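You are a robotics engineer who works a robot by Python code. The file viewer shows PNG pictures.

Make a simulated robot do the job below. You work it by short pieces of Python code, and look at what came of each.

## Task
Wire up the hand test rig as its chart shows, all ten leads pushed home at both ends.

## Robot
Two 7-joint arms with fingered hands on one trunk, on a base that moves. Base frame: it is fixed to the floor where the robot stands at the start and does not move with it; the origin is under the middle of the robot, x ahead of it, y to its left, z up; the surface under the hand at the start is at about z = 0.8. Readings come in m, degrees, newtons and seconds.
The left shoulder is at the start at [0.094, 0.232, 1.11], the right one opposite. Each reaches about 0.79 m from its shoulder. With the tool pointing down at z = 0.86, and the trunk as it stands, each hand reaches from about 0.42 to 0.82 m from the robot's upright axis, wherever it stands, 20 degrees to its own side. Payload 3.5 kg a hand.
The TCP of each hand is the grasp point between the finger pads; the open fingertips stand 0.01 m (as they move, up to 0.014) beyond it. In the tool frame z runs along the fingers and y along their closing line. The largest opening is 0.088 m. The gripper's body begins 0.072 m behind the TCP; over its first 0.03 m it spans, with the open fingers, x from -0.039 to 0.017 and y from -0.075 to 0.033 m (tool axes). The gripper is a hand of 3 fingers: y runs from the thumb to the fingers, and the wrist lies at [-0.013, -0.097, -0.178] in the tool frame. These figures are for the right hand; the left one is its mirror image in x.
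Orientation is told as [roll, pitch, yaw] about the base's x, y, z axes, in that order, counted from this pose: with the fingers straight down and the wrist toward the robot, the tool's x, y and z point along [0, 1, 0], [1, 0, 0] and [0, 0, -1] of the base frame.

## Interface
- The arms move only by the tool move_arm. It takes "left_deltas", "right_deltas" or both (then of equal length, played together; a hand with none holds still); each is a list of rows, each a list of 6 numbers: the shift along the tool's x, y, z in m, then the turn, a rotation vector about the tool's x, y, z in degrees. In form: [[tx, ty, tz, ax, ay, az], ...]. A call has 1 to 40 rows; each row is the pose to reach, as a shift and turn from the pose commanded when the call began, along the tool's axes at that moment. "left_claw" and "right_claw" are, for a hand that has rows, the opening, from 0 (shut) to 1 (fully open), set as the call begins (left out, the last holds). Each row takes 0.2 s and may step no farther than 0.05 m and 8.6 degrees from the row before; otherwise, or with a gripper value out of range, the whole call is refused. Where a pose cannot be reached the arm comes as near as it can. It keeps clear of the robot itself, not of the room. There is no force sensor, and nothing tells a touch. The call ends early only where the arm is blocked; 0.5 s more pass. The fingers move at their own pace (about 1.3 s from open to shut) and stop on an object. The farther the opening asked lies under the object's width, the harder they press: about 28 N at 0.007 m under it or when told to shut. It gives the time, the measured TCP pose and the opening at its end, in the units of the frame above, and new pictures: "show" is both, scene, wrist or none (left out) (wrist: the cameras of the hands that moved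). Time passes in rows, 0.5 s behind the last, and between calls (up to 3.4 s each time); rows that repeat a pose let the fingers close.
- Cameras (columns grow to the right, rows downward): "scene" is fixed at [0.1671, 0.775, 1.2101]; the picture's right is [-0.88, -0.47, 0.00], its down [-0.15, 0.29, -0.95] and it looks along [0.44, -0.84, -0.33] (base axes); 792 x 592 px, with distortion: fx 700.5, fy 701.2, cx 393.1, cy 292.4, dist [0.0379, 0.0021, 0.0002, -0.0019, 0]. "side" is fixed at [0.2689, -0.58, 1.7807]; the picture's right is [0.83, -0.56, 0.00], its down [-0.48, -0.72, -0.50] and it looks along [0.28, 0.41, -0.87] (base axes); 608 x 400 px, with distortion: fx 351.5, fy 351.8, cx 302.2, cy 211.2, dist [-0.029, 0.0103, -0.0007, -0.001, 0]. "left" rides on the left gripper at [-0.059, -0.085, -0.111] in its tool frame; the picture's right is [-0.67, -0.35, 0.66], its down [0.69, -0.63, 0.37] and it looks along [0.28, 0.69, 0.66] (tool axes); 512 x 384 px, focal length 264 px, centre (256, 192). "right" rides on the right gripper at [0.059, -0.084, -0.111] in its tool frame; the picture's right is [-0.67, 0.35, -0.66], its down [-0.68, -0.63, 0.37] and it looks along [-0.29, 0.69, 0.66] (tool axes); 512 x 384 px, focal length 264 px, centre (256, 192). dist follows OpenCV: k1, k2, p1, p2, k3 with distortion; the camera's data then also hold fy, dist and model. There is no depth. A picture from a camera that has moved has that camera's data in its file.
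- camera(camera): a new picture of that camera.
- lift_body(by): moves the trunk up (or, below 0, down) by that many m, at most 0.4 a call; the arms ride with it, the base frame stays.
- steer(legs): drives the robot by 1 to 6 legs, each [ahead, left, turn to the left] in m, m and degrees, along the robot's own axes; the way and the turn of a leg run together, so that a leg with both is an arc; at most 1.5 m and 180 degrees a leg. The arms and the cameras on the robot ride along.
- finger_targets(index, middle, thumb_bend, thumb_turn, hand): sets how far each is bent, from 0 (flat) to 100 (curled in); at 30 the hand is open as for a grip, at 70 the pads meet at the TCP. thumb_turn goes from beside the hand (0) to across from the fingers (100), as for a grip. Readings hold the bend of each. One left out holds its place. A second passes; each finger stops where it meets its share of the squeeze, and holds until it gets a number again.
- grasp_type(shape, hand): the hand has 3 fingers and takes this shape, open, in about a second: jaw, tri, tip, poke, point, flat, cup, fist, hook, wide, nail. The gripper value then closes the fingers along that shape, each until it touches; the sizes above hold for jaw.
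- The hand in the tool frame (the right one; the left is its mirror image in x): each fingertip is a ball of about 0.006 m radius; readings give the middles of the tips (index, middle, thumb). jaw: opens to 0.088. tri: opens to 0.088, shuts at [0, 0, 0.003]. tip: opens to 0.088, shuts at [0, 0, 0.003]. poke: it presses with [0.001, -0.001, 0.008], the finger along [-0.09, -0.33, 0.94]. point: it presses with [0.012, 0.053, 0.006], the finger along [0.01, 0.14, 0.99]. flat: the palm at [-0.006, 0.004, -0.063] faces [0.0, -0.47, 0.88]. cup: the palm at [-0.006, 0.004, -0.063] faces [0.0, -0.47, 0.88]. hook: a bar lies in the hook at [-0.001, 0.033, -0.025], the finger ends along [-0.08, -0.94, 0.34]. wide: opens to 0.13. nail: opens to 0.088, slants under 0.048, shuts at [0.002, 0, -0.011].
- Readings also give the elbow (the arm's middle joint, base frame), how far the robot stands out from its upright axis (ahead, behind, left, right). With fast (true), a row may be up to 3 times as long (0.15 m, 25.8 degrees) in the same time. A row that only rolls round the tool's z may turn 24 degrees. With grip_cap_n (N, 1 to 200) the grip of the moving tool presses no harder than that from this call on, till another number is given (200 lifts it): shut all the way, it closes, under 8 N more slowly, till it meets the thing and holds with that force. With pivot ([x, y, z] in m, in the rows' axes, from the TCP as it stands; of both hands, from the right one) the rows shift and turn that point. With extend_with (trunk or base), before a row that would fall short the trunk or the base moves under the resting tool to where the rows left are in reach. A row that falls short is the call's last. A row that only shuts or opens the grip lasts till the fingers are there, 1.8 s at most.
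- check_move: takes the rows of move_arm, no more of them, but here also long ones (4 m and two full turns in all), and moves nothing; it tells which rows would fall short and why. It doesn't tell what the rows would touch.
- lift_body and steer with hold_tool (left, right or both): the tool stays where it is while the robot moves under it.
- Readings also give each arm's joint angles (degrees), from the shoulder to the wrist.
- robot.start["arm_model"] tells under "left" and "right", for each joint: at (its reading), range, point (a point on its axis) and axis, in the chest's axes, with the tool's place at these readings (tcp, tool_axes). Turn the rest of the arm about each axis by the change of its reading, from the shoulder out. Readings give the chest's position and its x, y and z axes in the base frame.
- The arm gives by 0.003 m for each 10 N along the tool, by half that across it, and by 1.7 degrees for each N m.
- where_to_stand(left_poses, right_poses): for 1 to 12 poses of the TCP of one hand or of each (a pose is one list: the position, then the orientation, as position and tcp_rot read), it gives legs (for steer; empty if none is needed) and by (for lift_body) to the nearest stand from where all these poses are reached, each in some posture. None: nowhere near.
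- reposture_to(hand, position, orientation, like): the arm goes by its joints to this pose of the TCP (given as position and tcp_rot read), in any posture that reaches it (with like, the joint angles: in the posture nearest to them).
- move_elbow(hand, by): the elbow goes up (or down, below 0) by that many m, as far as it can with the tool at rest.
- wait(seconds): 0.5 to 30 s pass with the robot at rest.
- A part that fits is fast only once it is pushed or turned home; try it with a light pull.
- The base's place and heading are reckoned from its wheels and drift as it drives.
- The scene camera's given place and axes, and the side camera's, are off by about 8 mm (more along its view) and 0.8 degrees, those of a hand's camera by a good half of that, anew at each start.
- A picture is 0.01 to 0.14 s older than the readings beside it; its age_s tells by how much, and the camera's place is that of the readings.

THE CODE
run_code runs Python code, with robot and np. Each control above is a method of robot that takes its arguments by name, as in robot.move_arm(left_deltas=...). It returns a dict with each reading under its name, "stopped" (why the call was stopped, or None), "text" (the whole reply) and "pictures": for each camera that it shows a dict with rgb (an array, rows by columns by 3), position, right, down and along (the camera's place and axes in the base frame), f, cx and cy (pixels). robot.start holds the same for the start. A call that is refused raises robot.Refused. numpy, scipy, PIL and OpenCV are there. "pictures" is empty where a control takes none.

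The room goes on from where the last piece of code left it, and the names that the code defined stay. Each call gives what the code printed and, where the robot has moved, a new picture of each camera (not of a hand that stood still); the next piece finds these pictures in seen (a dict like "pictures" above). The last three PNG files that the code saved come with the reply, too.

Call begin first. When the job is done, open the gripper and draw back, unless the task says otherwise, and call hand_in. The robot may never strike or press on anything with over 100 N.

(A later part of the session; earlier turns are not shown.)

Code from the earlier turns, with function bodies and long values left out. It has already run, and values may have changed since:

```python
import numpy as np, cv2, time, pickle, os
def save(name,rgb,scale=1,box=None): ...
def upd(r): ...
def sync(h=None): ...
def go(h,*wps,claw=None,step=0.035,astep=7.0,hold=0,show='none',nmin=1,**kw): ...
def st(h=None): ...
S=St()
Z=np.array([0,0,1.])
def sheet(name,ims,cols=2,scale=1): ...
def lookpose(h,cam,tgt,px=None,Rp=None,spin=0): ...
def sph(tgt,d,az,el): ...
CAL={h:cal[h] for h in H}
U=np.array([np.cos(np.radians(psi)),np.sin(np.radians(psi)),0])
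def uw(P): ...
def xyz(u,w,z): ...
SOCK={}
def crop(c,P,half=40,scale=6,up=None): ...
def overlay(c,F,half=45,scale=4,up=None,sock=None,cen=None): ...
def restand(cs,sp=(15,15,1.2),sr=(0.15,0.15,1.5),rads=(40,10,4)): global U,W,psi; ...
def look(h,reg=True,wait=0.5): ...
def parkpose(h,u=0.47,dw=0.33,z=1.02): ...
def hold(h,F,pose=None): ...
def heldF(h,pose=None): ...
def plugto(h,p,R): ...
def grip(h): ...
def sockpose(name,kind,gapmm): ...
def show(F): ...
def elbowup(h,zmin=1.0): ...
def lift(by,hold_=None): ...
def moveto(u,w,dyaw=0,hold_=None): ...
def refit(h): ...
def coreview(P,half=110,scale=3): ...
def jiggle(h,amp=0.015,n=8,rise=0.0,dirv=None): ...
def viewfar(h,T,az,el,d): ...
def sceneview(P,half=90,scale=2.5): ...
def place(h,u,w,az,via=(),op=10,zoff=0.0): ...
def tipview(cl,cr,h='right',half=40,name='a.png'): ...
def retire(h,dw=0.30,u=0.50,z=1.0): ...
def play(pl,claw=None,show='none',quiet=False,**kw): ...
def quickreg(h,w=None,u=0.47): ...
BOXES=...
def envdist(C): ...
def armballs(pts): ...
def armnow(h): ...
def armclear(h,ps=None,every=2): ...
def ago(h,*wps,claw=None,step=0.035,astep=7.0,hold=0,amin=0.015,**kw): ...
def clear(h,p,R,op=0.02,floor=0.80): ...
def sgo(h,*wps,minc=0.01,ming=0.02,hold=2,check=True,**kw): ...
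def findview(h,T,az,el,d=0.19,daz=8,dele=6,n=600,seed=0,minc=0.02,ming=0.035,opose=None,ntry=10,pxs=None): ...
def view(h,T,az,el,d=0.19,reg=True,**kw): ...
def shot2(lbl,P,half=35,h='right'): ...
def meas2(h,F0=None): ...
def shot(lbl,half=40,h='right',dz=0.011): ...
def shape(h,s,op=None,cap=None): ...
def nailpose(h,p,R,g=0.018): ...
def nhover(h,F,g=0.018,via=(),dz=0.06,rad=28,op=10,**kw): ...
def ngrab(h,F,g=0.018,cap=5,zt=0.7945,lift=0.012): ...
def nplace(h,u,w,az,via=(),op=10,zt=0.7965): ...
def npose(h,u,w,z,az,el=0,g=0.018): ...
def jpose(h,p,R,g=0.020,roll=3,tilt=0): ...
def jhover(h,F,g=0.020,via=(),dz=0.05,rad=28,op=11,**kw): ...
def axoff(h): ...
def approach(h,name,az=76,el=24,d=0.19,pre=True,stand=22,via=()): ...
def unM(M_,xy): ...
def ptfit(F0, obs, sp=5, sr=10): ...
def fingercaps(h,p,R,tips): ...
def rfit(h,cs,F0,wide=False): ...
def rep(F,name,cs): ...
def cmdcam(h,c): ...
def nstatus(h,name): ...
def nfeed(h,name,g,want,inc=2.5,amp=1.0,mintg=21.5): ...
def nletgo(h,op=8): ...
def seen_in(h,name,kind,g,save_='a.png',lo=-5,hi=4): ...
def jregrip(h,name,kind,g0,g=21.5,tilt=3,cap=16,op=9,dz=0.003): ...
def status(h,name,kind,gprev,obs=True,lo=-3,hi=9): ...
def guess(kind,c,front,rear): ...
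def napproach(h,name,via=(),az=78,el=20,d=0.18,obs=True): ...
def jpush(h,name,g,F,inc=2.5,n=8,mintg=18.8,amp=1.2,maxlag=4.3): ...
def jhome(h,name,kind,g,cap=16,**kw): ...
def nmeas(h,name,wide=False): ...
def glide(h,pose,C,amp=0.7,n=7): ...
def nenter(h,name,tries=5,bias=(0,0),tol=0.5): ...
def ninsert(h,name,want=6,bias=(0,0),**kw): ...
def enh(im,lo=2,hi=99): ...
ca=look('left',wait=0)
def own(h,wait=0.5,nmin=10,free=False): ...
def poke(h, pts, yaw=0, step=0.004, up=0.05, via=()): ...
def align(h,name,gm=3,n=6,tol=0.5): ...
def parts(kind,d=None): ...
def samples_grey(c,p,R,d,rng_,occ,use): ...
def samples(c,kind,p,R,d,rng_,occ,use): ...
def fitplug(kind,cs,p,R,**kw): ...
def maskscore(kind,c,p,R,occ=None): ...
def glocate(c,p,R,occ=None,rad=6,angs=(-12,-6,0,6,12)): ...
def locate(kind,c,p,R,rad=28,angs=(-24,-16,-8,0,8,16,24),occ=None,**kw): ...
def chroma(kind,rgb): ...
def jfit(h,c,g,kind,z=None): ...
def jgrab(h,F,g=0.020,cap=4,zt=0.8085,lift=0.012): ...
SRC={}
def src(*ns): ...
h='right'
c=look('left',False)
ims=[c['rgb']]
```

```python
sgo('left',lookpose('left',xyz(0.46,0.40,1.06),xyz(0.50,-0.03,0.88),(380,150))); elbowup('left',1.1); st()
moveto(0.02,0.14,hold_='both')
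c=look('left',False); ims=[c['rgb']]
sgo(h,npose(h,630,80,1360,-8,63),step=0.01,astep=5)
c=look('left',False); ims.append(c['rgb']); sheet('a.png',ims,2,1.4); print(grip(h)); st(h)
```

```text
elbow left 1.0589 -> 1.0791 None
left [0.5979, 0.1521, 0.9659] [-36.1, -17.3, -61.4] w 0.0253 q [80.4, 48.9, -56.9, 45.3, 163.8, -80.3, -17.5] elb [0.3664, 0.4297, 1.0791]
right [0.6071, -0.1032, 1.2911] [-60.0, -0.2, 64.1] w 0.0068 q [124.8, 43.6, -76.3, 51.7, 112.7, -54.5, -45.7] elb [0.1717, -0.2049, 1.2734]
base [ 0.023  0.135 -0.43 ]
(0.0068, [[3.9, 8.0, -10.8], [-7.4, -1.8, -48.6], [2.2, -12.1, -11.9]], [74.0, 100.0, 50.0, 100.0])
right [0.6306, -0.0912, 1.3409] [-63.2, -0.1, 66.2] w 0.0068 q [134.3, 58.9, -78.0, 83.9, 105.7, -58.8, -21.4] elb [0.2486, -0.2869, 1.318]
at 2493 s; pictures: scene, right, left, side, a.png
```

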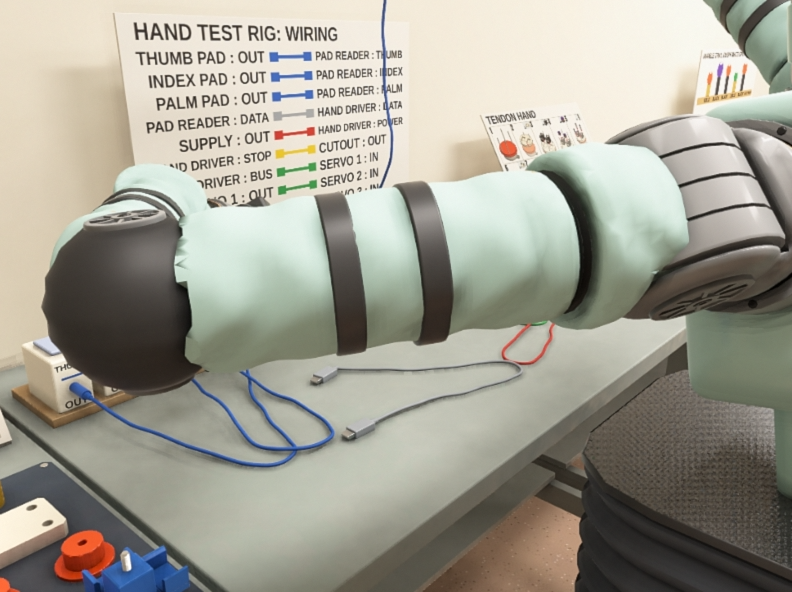

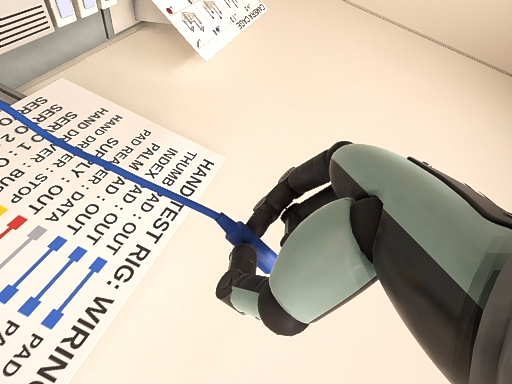

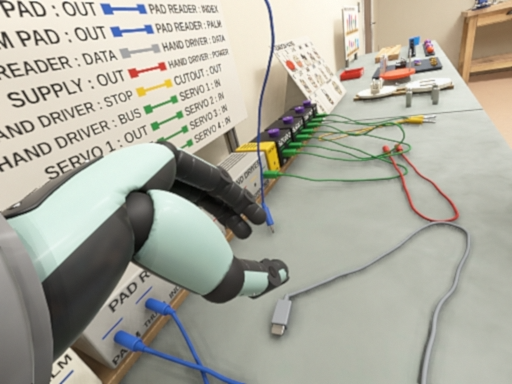

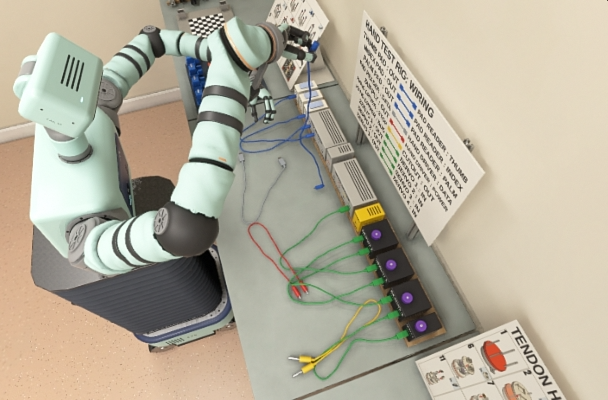

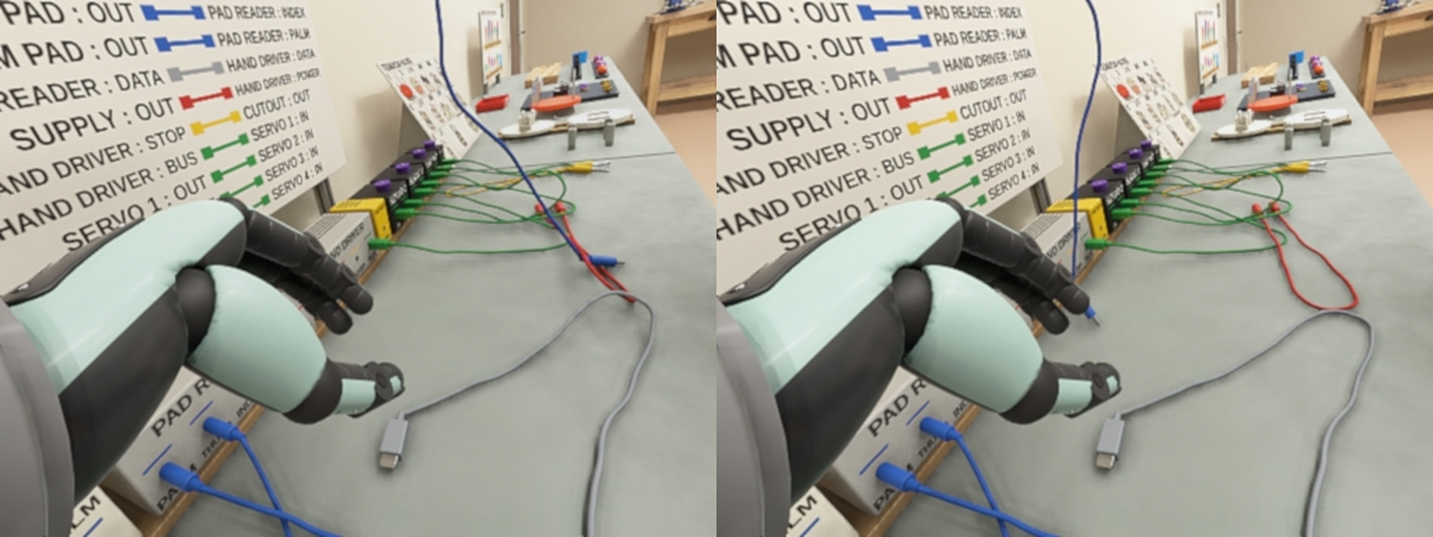

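```python
sgo(h,npose(h,635,85,1392,-5,65),npose(h,680,120,1392,-5,65),step=0.006,astep=3)
upd(robot.wait(seconds=4)); c=look('left',False); ims=[c['rgb']]
sgo(h,npose(h,680,120,1372,-5,65),step=0.005); c=look('left',False); ims.append(c['rgb'])
sgo(h,npose(h,605,120,1342,-5,63),npose(h,570,120,1297,-5,58),step=0.008)
c=look('left',False); ims.append(c['rgb']); sheet('a.png',ims,3,1.0); print(grip(h)); st(h)
```

```text
(0.0068, [[3.9, 8.0, -10.8], [-7.4, -1.8, -48.6], [2.2, -12.1, -11.9]], [74.0, 100.0, 50.0, 100.0])
right [0.5812, -0.0373, 1.2759] [-57.8, -0.1, 69.4] w 0.0068 q [135.9, 61.7, -81.8, 101.6, 101.2, -56.0, -5.2] elb [0.2328, -0.2957, 1.3212]
at 2514 s; pictures: scene, right, side, a.png
```

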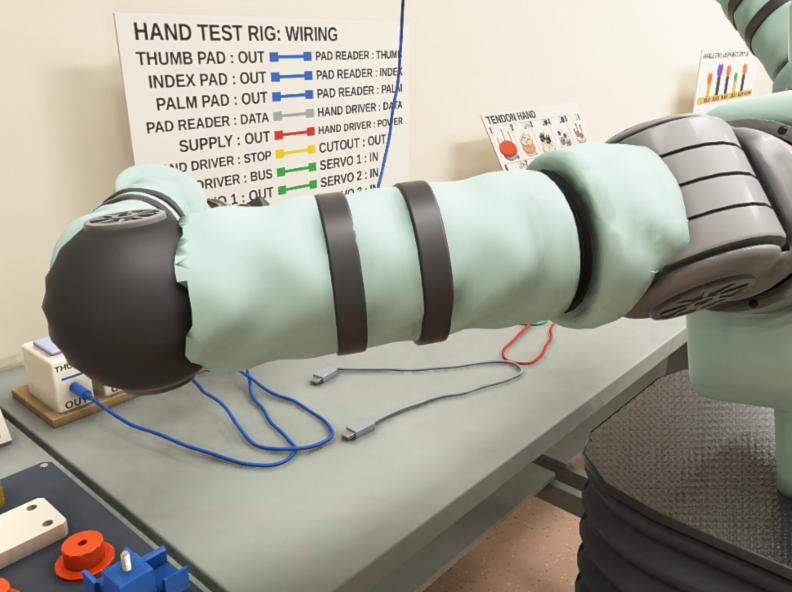

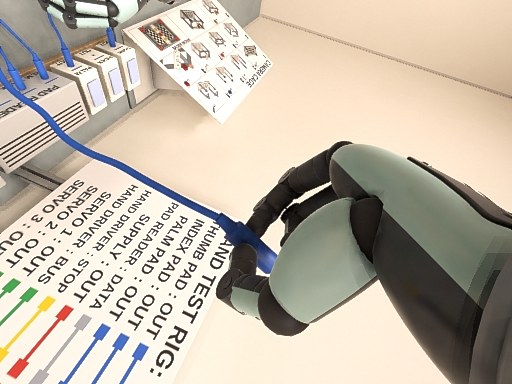

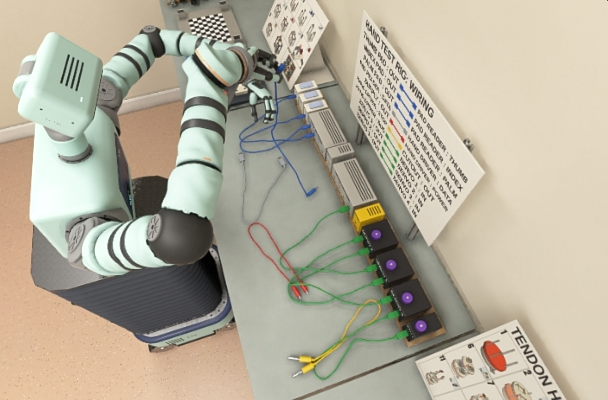

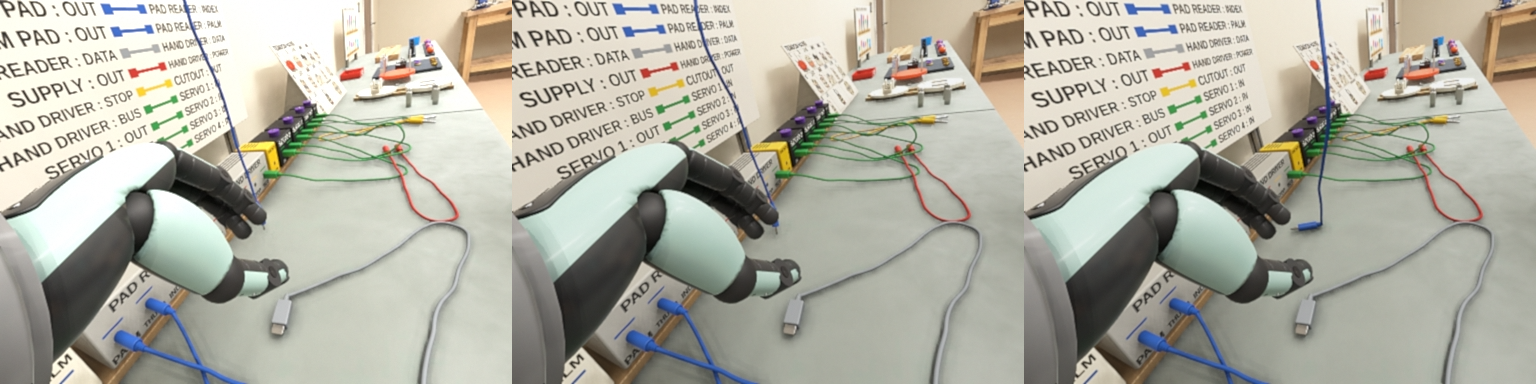

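```python
sgo('left',parkpose('left',0.47,0.30,1.03)); elbowup('left',1.1)
sgo(h,npose(h,530,120,1240,-5,50),npose(h,490,130,1130,-5,35),step=0.012)
lift(-0.10,'both')
sgo(h,npose(h,470,160,1020,0,18),npose(h,500,210,940,0,5),npose(h,550,245,900,0,0),step=0.012)
elbowup('left',1.1); elbowup('right',1.03)
moveto(0.035,0.24,hold_='right')
c=look(h,False); cl=look('left',False,wait=0); restand([c,cl]); sync(); sheet('a.png',[c['rgb'],cl['rgb']],2,1.3); print(grip(h)); st()
```

```text
trunk [-0.089, 0.365] [[0.494, 0.434, 1.03], [0.483, 0.132, 1.111]]
base [ 0.034  0.244 -0.13 ]
restand {'n': 45, 'med': 0.09, 'dx': array([-2.26, -1.84,  0.53, -0.02, -0.01,  0.09]), 'sd': array([1.01, 0.98, 0.58, 0.1 , 0.12, 0.22])}
restand {'n': 0, 'med': 9.0, 'dx': array([0., 0., 0., 0., 0., 0.]), 'sd': array([9., 9., 9., 9., 9., 9.])}
(0.0066, [[3.9, 8.0, -10.8], [-7.4, -1.8, -48.6], [2.2, -12.1, -11.9]], [74.0, 100.0, 50.0, 100.0])
left [0.6336, 0.3844, 1.0289] [0.1, 0.1, -65.7] w 0.0253 q [88.8, 107.8, -35.8, 111.2, 152.9, -90.2, 14.5] elb [0.4216, 0.6699, 1.0914]
right [0.5803, 0.0944, 0.8887] [-0.1, 0.1, 74.4] w 0.0066 q [118.0, 56.9, -81.5, 105.4, 133.7, -59.6, -6.0] elb [0.3814, -0.2287, 1.0832]
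at 2540 s; pictures: scene, right, left, side, a.png
```

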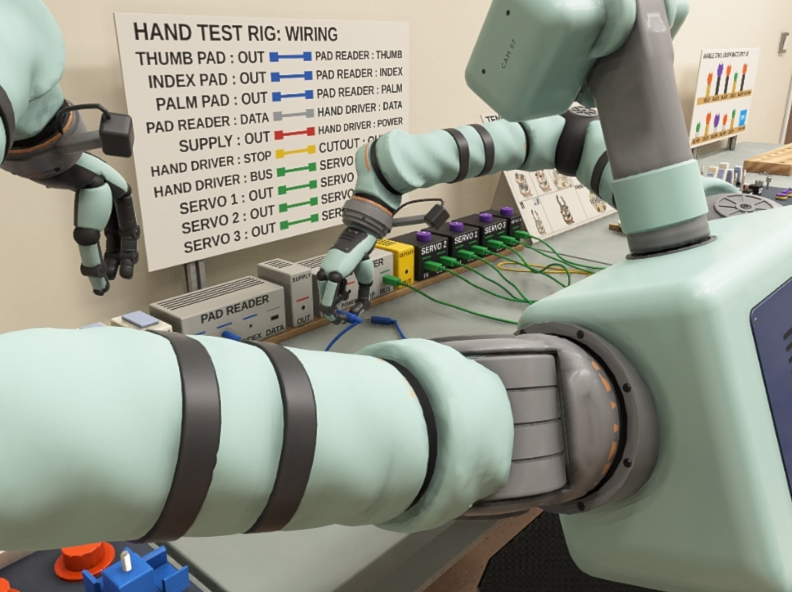

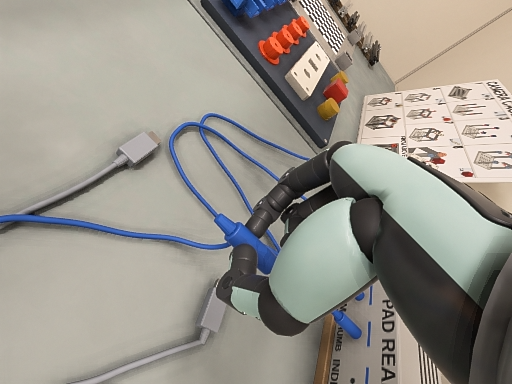

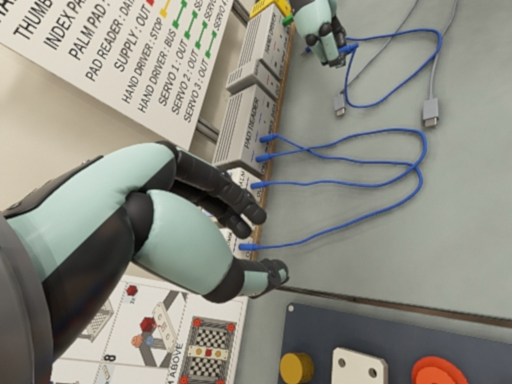

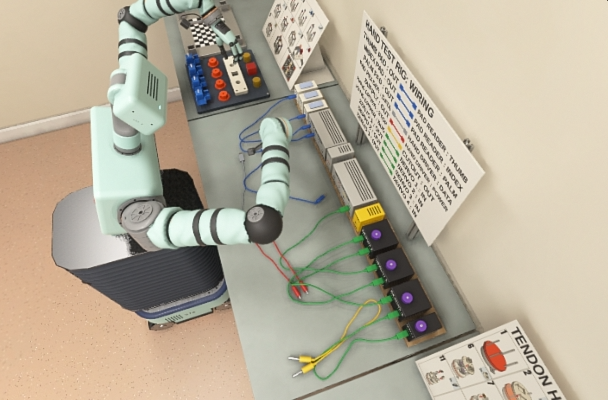

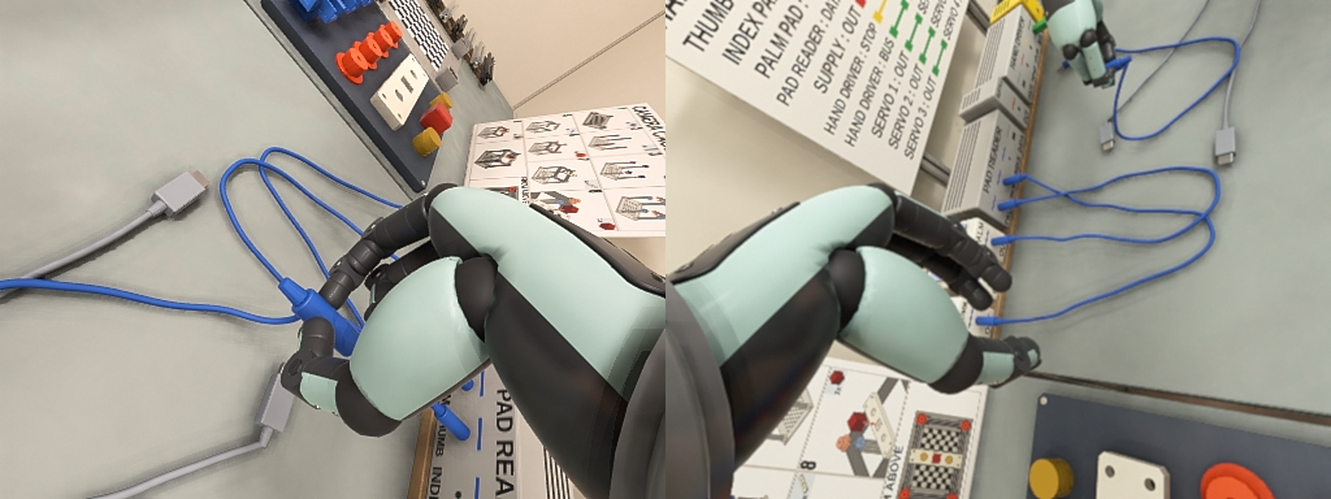

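```python
c=own(h,free=True); F=rfit(h,[c],heldF(h),True); print(show(F)); 
if F['inl']>45: hold(h,F)
print(S.roll,(S.held[h]['p']*1000).round(1))
F,cs=napproach(h,'r_index',via=[(600,250,870,0)]); print(F['ok'])
```

```text
front [545.2 235.3 905.6] ang [-13.   17.9   3.7] n 86 med 0.15 q 
0 [-14.   -7.2 -16.7]
Traceback (most recent call last):
  File "code225", line 4, in <module>
    F,cs=napproach(h,'r_index',via=[(600,250,870,0)]); print(F['ok'])
         ~~~~~~~~~^^^^^^^^^^^^^^^^^^^^^^^^^^^^^^^^^^^
RuntimeError: clearance [-0.009 -0.009 -0.009] gap 0.227
at 2541 s; pictures: scene, side
```

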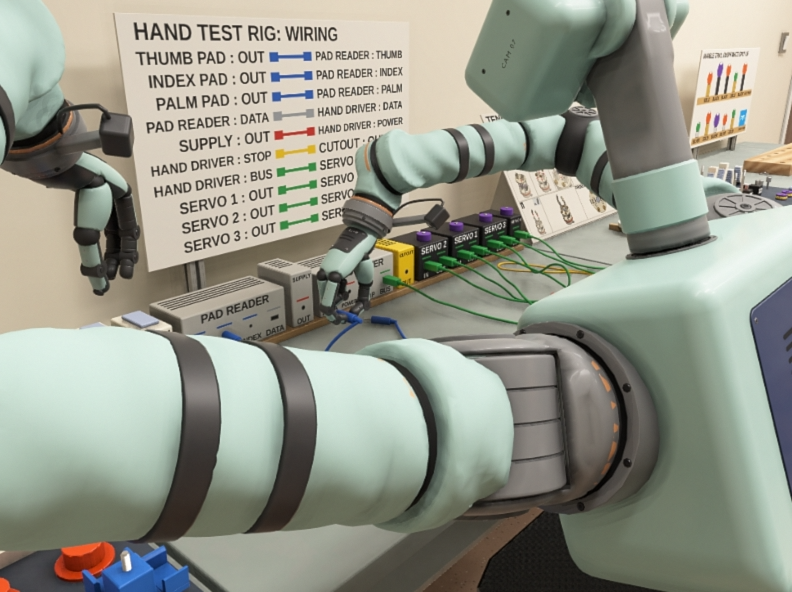

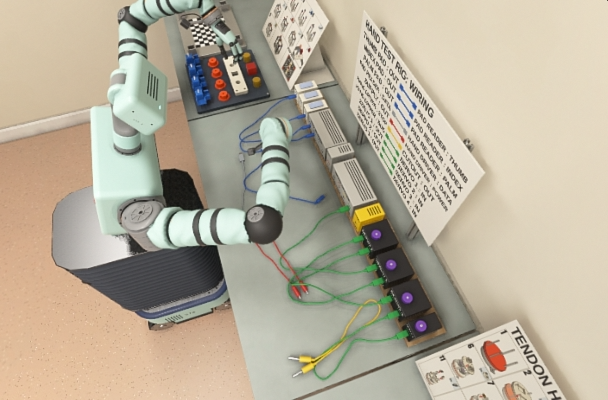

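```python
src('rfit','hold','heldF')
def nomhold(h,kind,x=0.0175,y=-0.002,z=-0.0115):
    sx=1 if h=='left' else -1
    S.held[h]=dict(kind=kind,p=np.array([sx*x,y,z]),R=np.array([[sx,0,0],[0,-sx,0],[0,0,-1.]]).T)
nomhold(h,'blue')
F,cs=napproach(h,'r_index',via=[(600,250,870,0)]); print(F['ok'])
```

```text
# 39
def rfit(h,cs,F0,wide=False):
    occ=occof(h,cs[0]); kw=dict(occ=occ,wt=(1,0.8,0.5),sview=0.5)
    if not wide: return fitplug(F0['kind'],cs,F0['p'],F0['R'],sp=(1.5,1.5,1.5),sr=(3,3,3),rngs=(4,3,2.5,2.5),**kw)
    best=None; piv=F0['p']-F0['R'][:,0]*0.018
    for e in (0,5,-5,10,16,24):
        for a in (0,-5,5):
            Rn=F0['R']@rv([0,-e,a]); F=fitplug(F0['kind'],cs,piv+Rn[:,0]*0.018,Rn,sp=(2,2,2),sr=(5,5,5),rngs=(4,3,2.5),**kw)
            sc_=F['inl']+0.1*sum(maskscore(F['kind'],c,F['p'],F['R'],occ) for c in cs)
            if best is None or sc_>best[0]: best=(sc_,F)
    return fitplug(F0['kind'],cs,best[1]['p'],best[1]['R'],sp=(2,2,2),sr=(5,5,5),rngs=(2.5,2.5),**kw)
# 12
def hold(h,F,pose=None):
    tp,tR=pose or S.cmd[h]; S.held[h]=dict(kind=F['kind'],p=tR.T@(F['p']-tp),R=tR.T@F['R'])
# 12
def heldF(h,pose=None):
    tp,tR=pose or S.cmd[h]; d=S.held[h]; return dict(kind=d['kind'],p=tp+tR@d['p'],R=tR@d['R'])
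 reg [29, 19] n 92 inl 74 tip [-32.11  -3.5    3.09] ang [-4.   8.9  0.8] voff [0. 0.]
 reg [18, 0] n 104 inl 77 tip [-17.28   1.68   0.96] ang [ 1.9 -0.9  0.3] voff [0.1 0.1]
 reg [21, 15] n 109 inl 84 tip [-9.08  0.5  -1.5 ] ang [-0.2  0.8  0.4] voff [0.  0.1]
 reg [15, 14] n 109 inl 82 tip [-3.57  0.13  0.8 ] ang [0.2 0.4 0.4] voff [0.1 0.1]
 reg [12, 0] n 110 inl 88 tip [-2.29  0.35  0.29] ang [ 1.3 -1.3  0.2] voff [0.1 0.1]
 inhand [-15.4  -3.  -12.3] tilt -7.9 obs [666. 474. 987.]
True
at 2561 s; pictures: scene, right, left, side, b.png
```

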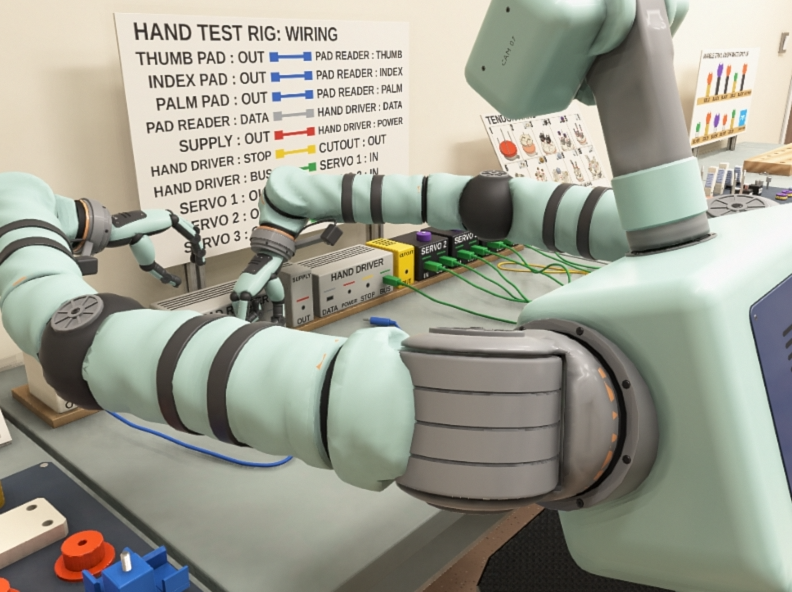

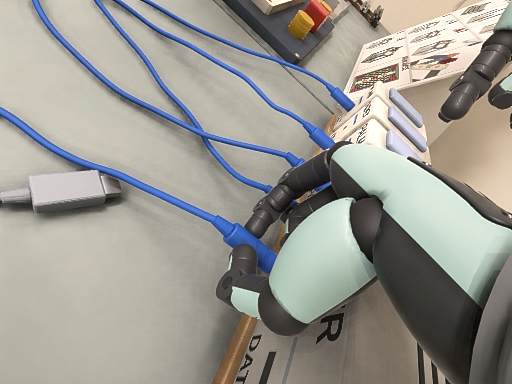

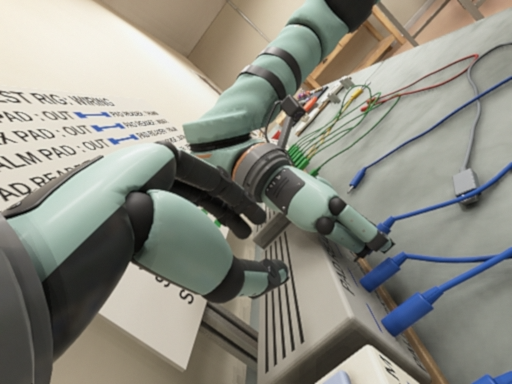

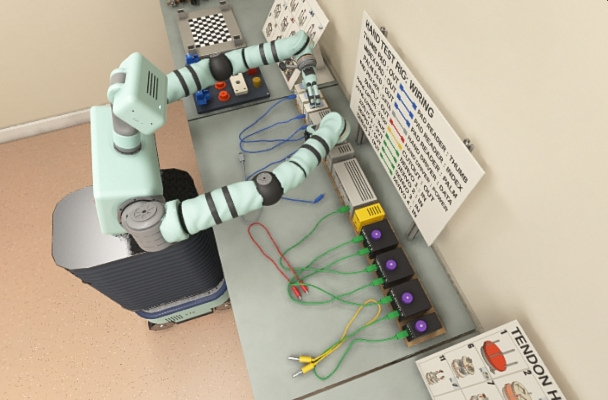

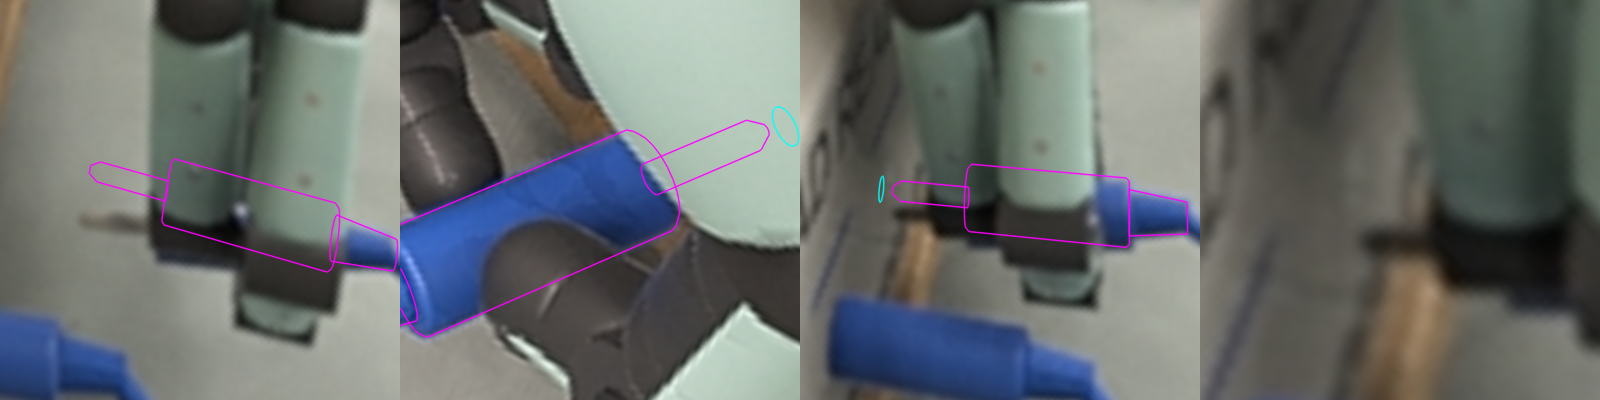

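```python
go(h,(S.cmd[h][0]-U*0.012,None),step=0.004,hold=1)
src('ptfit','findview','occof','fitplug')
```

```text
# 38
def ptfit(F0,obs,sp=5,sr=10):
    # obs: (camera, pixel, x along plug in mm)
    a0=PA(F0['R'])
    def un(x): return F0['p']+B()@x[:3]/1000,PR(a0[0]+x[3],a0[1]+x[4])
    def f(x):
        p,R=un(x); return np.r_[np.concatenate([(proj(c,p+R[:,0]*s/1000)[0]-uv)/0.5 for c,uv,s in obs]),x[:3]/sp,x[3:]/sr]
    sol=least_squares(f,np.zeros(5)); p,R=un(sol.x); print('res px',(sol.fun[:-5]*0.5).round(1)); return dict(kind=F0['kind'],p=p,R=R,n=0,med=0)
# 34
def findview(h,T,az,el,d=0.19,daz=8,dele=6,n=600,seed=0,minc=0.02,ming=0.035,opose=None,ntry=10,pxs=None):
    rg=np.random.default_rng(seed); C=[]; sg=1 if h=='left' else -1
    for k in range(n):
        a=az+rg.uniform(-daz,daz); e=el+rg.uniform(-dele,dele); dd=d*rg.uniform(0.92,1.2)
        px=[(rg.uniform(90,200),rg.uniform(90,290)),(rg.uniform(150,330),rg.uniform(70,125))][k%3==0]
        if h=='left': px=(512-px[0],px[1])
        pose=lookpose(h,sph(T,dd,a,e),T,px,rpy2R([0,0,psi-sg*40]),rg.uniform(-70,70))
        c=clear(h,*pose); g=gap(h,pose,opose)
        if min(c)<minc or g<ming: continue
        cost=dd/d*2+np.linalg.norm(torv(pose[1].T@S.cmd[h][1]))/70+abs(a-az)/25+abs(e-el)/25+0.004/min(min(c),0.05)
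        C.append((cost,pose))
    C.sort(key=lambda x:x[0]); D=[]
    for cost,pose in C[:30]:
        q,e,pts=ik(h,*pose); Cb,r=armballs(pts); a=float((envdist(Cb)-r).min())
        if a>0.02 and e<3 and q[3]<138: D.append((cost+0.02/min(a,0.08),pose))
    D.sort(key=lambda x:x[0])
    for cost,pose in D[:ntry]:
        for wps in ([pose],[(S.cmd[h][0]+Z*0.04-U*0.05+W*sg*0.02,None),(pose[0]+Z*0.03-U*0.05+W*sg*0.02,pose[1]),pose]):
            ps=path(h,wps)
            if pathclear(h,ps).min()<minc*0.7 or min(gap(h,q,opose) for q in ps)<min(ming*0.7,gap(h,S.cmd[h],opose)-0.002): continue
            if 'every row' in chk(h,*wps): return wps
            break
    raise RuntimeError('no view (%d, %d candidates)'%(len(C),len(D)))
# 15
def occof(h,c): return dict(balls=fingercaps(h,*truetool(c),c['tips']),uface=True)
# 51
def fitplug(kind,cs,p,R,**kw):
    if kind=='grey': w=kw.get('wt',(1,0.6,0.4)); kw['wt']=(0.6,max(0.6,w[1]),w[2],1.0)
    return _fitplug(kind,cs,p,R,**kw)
at 2562 s; pictures: scene, right, side
```

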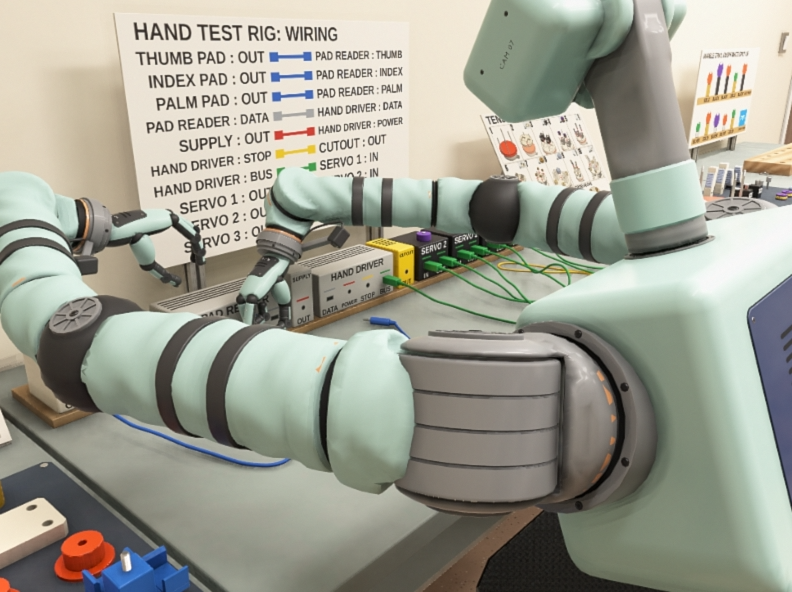

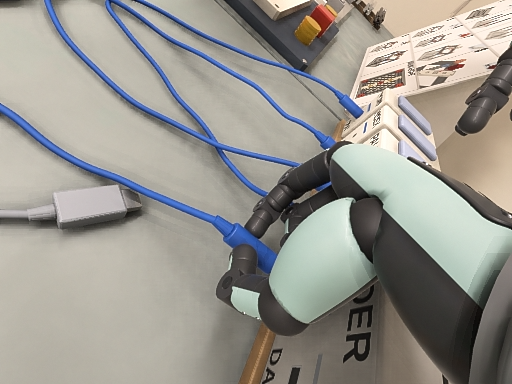

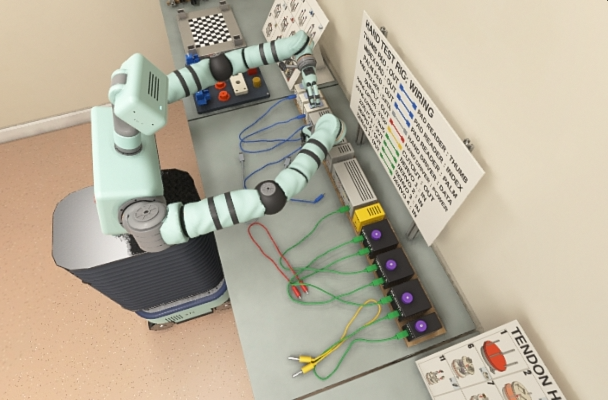

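```python
go(h,(S.cmd[h][0]-U*0.02,None),step=0.006,hold=1)
retire('left',0.27); moveto(0.035,0.15,hold_='right')
quickreg('left',0.36); sync()
s_=SOCK['r_index']; T=xyz(*s_)-U*0.019
for az,el,d in ((74,17,0.16),(66,17,0.16),(60,20,0.16),(74,24,0.16)):
    try:
        wps=findview('left',T,-az,el,d,daz=5,n=1200,opose=plugto(h,*sockpose('r_index','blue',8)),ming=0.03); p,R=wps[-1]; print(az,el,(uw(p+R@CAL['left'][0])*1000).round(0))
    except RuntimeError as e: print(az,el,e)
```

```text
base [ 0.036  0.148 -0.54 ]
restand {'n': 80, 'med': 0.09, 'dx': array([ 0.61,  1.73,  0.16,  0.04, -0.01,  0.13]), 'sd': array([0.38, 0.49, 0.49, 0.06, 0.12, 0.08])}
74 17 no view (0, 0 candidates)
66 17 no view (0, 0 candidates)
60 20 no view (1, 0 candidates)
74 24 no view (0, 0 candidates)
at 2574 s; pictures: scene, right, left, side
```

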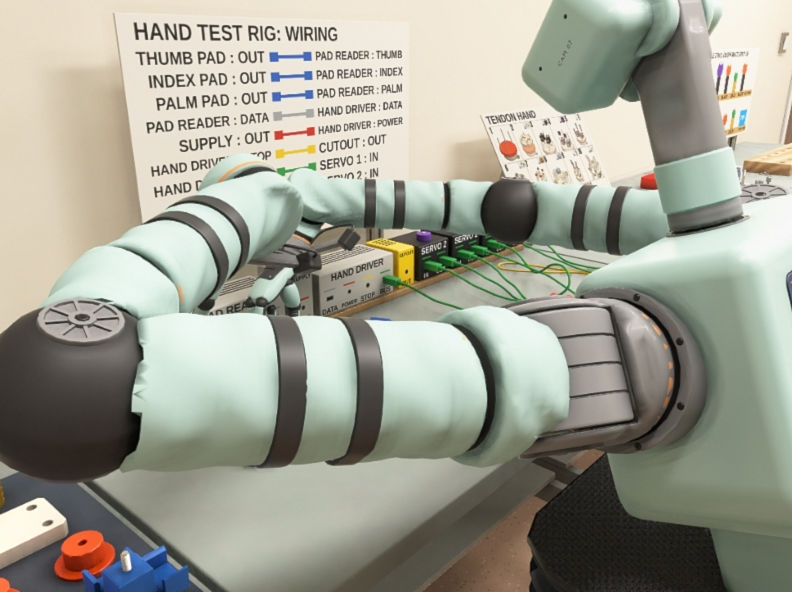

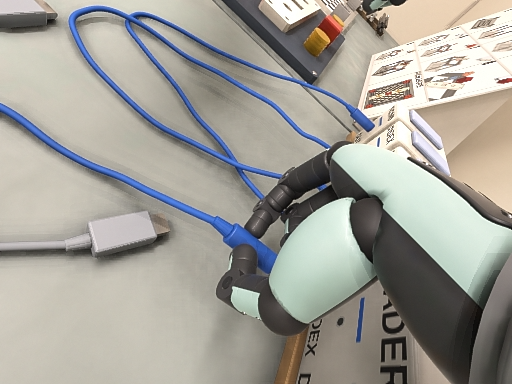

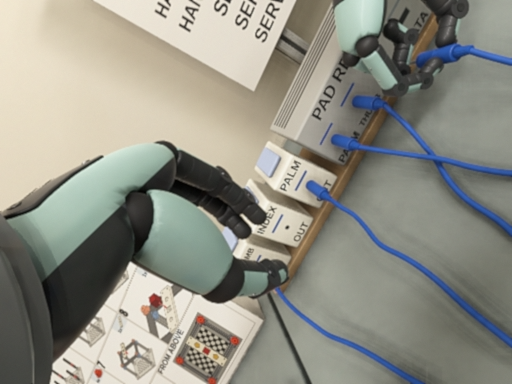

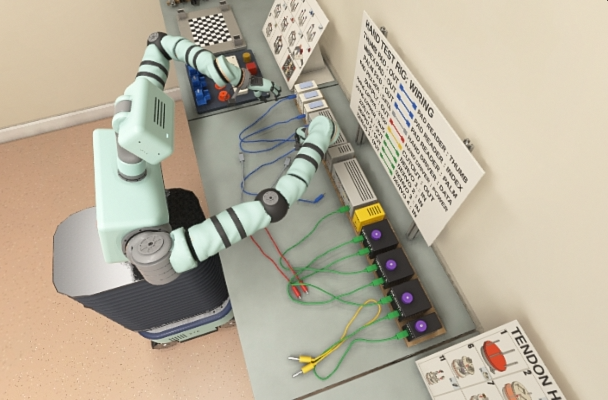

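```python
VW={}
for az,el,d in ((76,17,0.16),(68,17,0.16),(60,20,0.16),(76,24,0.16)):
    try:
        wps=findview('left',T,az,el,d,daz=5,n=1200,opose=plugto(h,*sockpose('r_index','blue',8)),ming=0.03); p,R=wps[-1]; print(az,el,(uw(p+R@CAL['left'][0])*1000).round(0)); VW[az,el]=wps
    except RuntimeError as e: print(az,el,e)
```

```text
76 17 no view (0, 0 candidates)
68 17 no view (0, 0 candidates)
60 20 no view (0, 0 candidates)
76 24 no view (0, 0 candidates)
at 2574 s; pictures: none, as the robot has not moved
```

```python
src('sph','clear','spheres','envdist','gap') if 'sph' in SRC else src('clear','spheres','envdist','gap')
print(uw(sph(T,0.2,76,20)))
for az,el,d in ((76,17,0.2),(68,17,0.2),(60,20,0.2),(76,24,0.2),(60,25,0.18),(50,25,0.18)):
    try:
        wps=findview('left',T,az,el,d,daz=5,n=1500,opose=plugto(h,*sockpose('r_index','blue',8)),ming=0.025); p,R=wps[-1]; print(az,el,(uw(p+R@CAL['left'][0])*1000).round(0)); VW[az,el]=wps
    except RuntimeError as e: print(az,el,e)
```

```text
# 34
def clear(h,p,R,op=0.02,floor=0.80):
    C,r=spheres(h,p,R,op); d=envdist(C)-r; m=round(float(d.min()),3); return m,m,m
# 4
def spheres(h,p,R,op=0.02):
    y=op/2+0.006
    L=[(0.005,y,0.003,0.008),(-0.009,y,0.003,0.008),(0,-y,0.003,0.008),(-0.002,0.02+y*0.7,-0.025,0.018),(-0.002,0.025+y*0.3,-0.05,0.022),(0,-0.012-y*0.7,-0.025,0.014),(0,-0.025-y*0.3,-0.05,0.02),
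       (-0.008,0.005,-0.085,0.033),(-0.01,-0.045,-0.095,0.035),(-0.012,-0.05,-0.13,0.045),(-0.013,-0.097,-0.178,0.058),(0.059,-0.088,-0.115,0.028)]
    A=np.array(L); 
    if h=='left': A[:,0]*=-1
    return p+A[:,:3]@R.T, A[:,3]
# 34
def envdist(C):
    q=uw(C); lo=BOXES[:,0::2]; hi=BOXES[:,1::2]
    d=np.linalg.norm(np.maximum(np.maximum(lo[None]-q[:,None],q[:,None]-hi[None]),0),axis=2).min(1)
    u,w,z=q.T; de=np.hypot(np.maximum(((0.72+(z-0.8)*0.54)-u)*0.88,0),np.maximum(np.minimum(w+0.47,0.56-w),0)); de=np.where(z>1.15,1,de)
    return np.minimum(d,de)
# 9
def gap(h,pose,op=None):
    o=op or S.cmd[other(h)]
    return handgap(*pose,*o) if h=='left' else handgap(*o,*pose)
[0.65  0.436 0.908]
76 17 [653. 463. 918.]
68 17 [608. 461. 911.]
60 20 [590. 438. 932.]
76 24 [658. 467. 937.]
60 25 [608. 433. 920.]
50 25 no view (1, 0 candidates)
at 2574 s; pictures: scene, side
```

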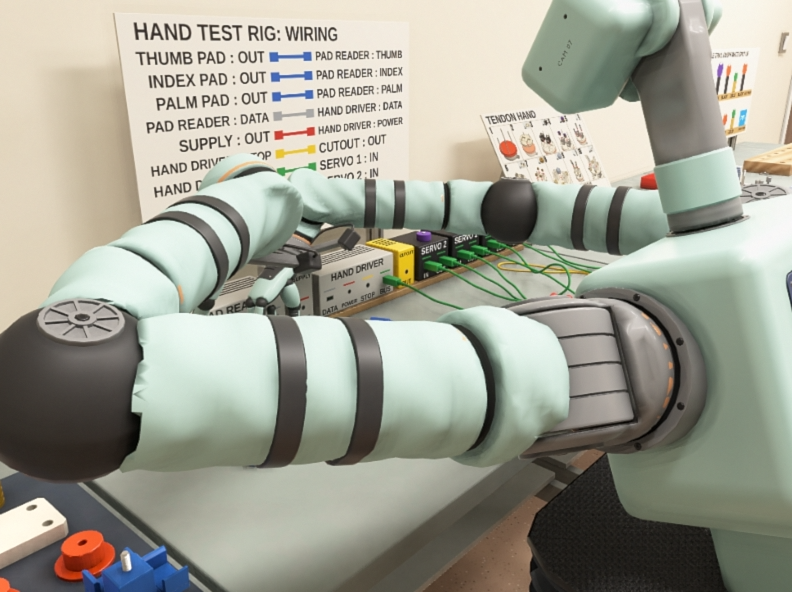

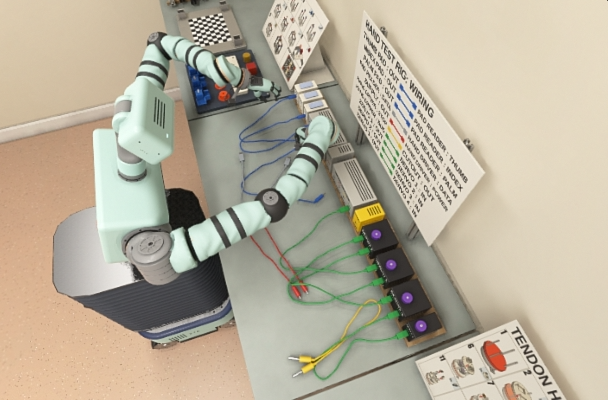

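```python
ago('left',*VW[76,17],hold=1); ca=look('left'); c=own(h); F=heldF(h)
print(ca['reg'],c['reg'])
im,tf=crop(ca,F['p'],45,8,Z)[:2]
sheet('a.png',[overlay(ca,F,45,8,Z),overlay(c,F,60,6,Z)],2); src('crop','overlay')
```

```text
Traceback (most recent call last):
  File "code231", line 1, in <module>
    ago('left',*VW[76,17],hold=1); ca=look('left'); c=own(h); F=heldF(h)
    ~~~^^^^^^^^^^^^^^^^^^^^^^^^^^
RuntimeError: arm clearance 0.002
at 2580 s; pictures: scene, left, side
```

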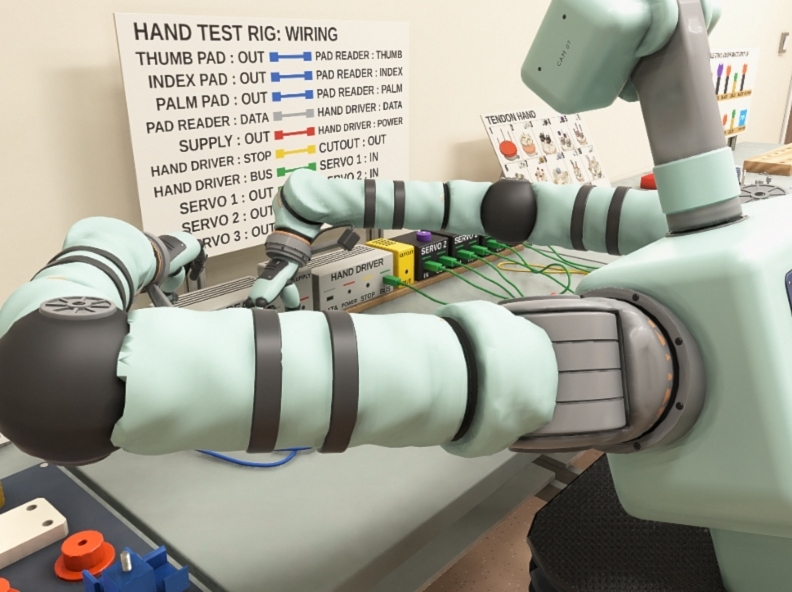

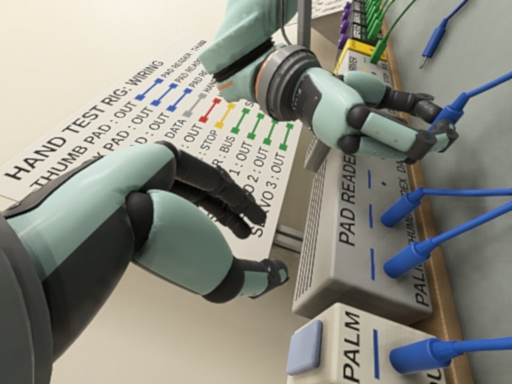

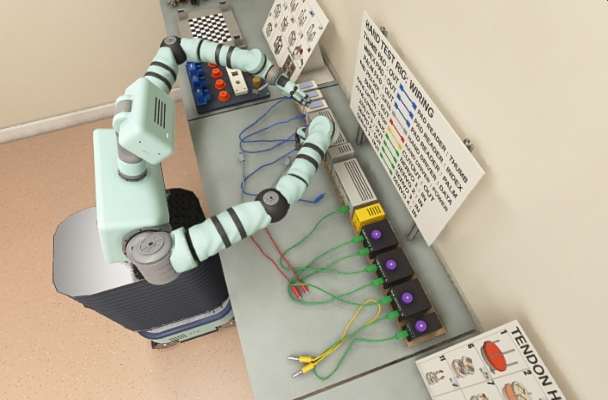

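```python
ca=look('left'); c=own(h); F=heldF(h)
print(ca['reg'],c['reg'],(uw(ca['position'])*1000).round(0),armclear('left')); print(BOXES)
sheet('a.png',[overlay(ca,F,45,8,Z),overlay(c,F,60,6,Z)],2); src('crop','overlay','armclear','armballs')
```

```text
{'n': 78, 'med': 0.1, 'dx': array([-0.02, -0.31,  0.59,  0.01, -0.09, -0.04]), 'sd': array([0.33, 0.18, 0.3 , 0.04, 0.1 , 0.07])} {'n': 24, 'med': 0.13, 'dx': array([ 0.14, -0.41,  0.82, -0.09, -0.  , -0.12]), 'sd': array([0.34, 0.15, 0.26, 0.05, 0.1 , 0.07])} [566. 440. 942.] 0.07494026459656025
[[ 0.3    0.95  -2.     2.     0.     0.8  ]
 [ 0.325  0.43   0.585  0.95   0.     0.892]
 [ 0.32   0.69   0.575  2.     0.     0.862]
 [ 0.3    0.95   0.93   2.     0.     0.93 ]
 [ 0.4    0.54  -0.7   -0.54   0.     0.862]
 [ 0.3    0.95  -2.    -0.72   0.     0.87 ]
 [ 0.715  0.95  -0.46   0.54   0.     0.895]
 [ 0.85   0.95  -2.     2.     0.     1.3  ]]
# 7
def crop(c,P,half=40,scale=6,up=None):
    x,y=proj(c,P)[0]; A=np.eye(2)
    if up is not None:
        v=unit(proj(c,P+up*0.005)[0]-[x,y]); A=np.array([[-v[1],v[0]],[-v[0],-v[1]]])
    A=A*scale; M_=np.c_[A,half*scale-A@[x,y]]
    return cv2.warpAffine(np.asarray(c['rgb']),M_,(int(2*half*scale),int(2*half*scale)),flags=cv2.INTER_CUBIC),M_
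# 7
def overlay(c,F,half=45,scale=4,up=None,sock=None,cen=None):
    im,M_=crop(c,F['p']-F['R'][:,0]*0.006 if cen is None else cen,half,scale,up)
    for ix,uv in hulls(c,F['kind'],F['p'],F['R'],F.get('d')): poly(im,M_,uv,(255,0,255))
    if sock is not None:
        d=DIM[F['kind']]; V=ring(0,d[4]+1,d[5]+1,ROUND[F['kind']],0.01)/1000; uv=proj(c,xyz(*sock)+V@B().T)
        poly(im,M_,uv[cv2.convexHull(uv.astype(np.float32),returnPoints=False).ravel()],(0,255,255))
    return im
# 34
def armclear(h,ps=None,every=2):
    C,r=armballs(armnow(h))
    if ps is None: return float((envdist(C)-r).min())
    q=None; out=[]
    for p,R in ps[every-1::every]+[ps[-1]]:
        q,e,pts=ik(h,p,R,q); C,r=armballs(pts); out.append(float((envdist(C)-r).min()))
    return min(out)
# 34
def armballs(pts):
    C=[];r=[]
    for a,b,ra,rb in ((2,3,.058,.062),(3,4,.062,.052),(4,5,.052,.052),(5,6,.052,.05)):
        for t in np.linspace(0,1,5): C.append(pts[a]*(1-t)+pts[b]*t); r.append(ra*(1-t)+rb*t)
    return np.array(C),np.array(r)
at 2581 s; pictures: scene, side, a.png
```

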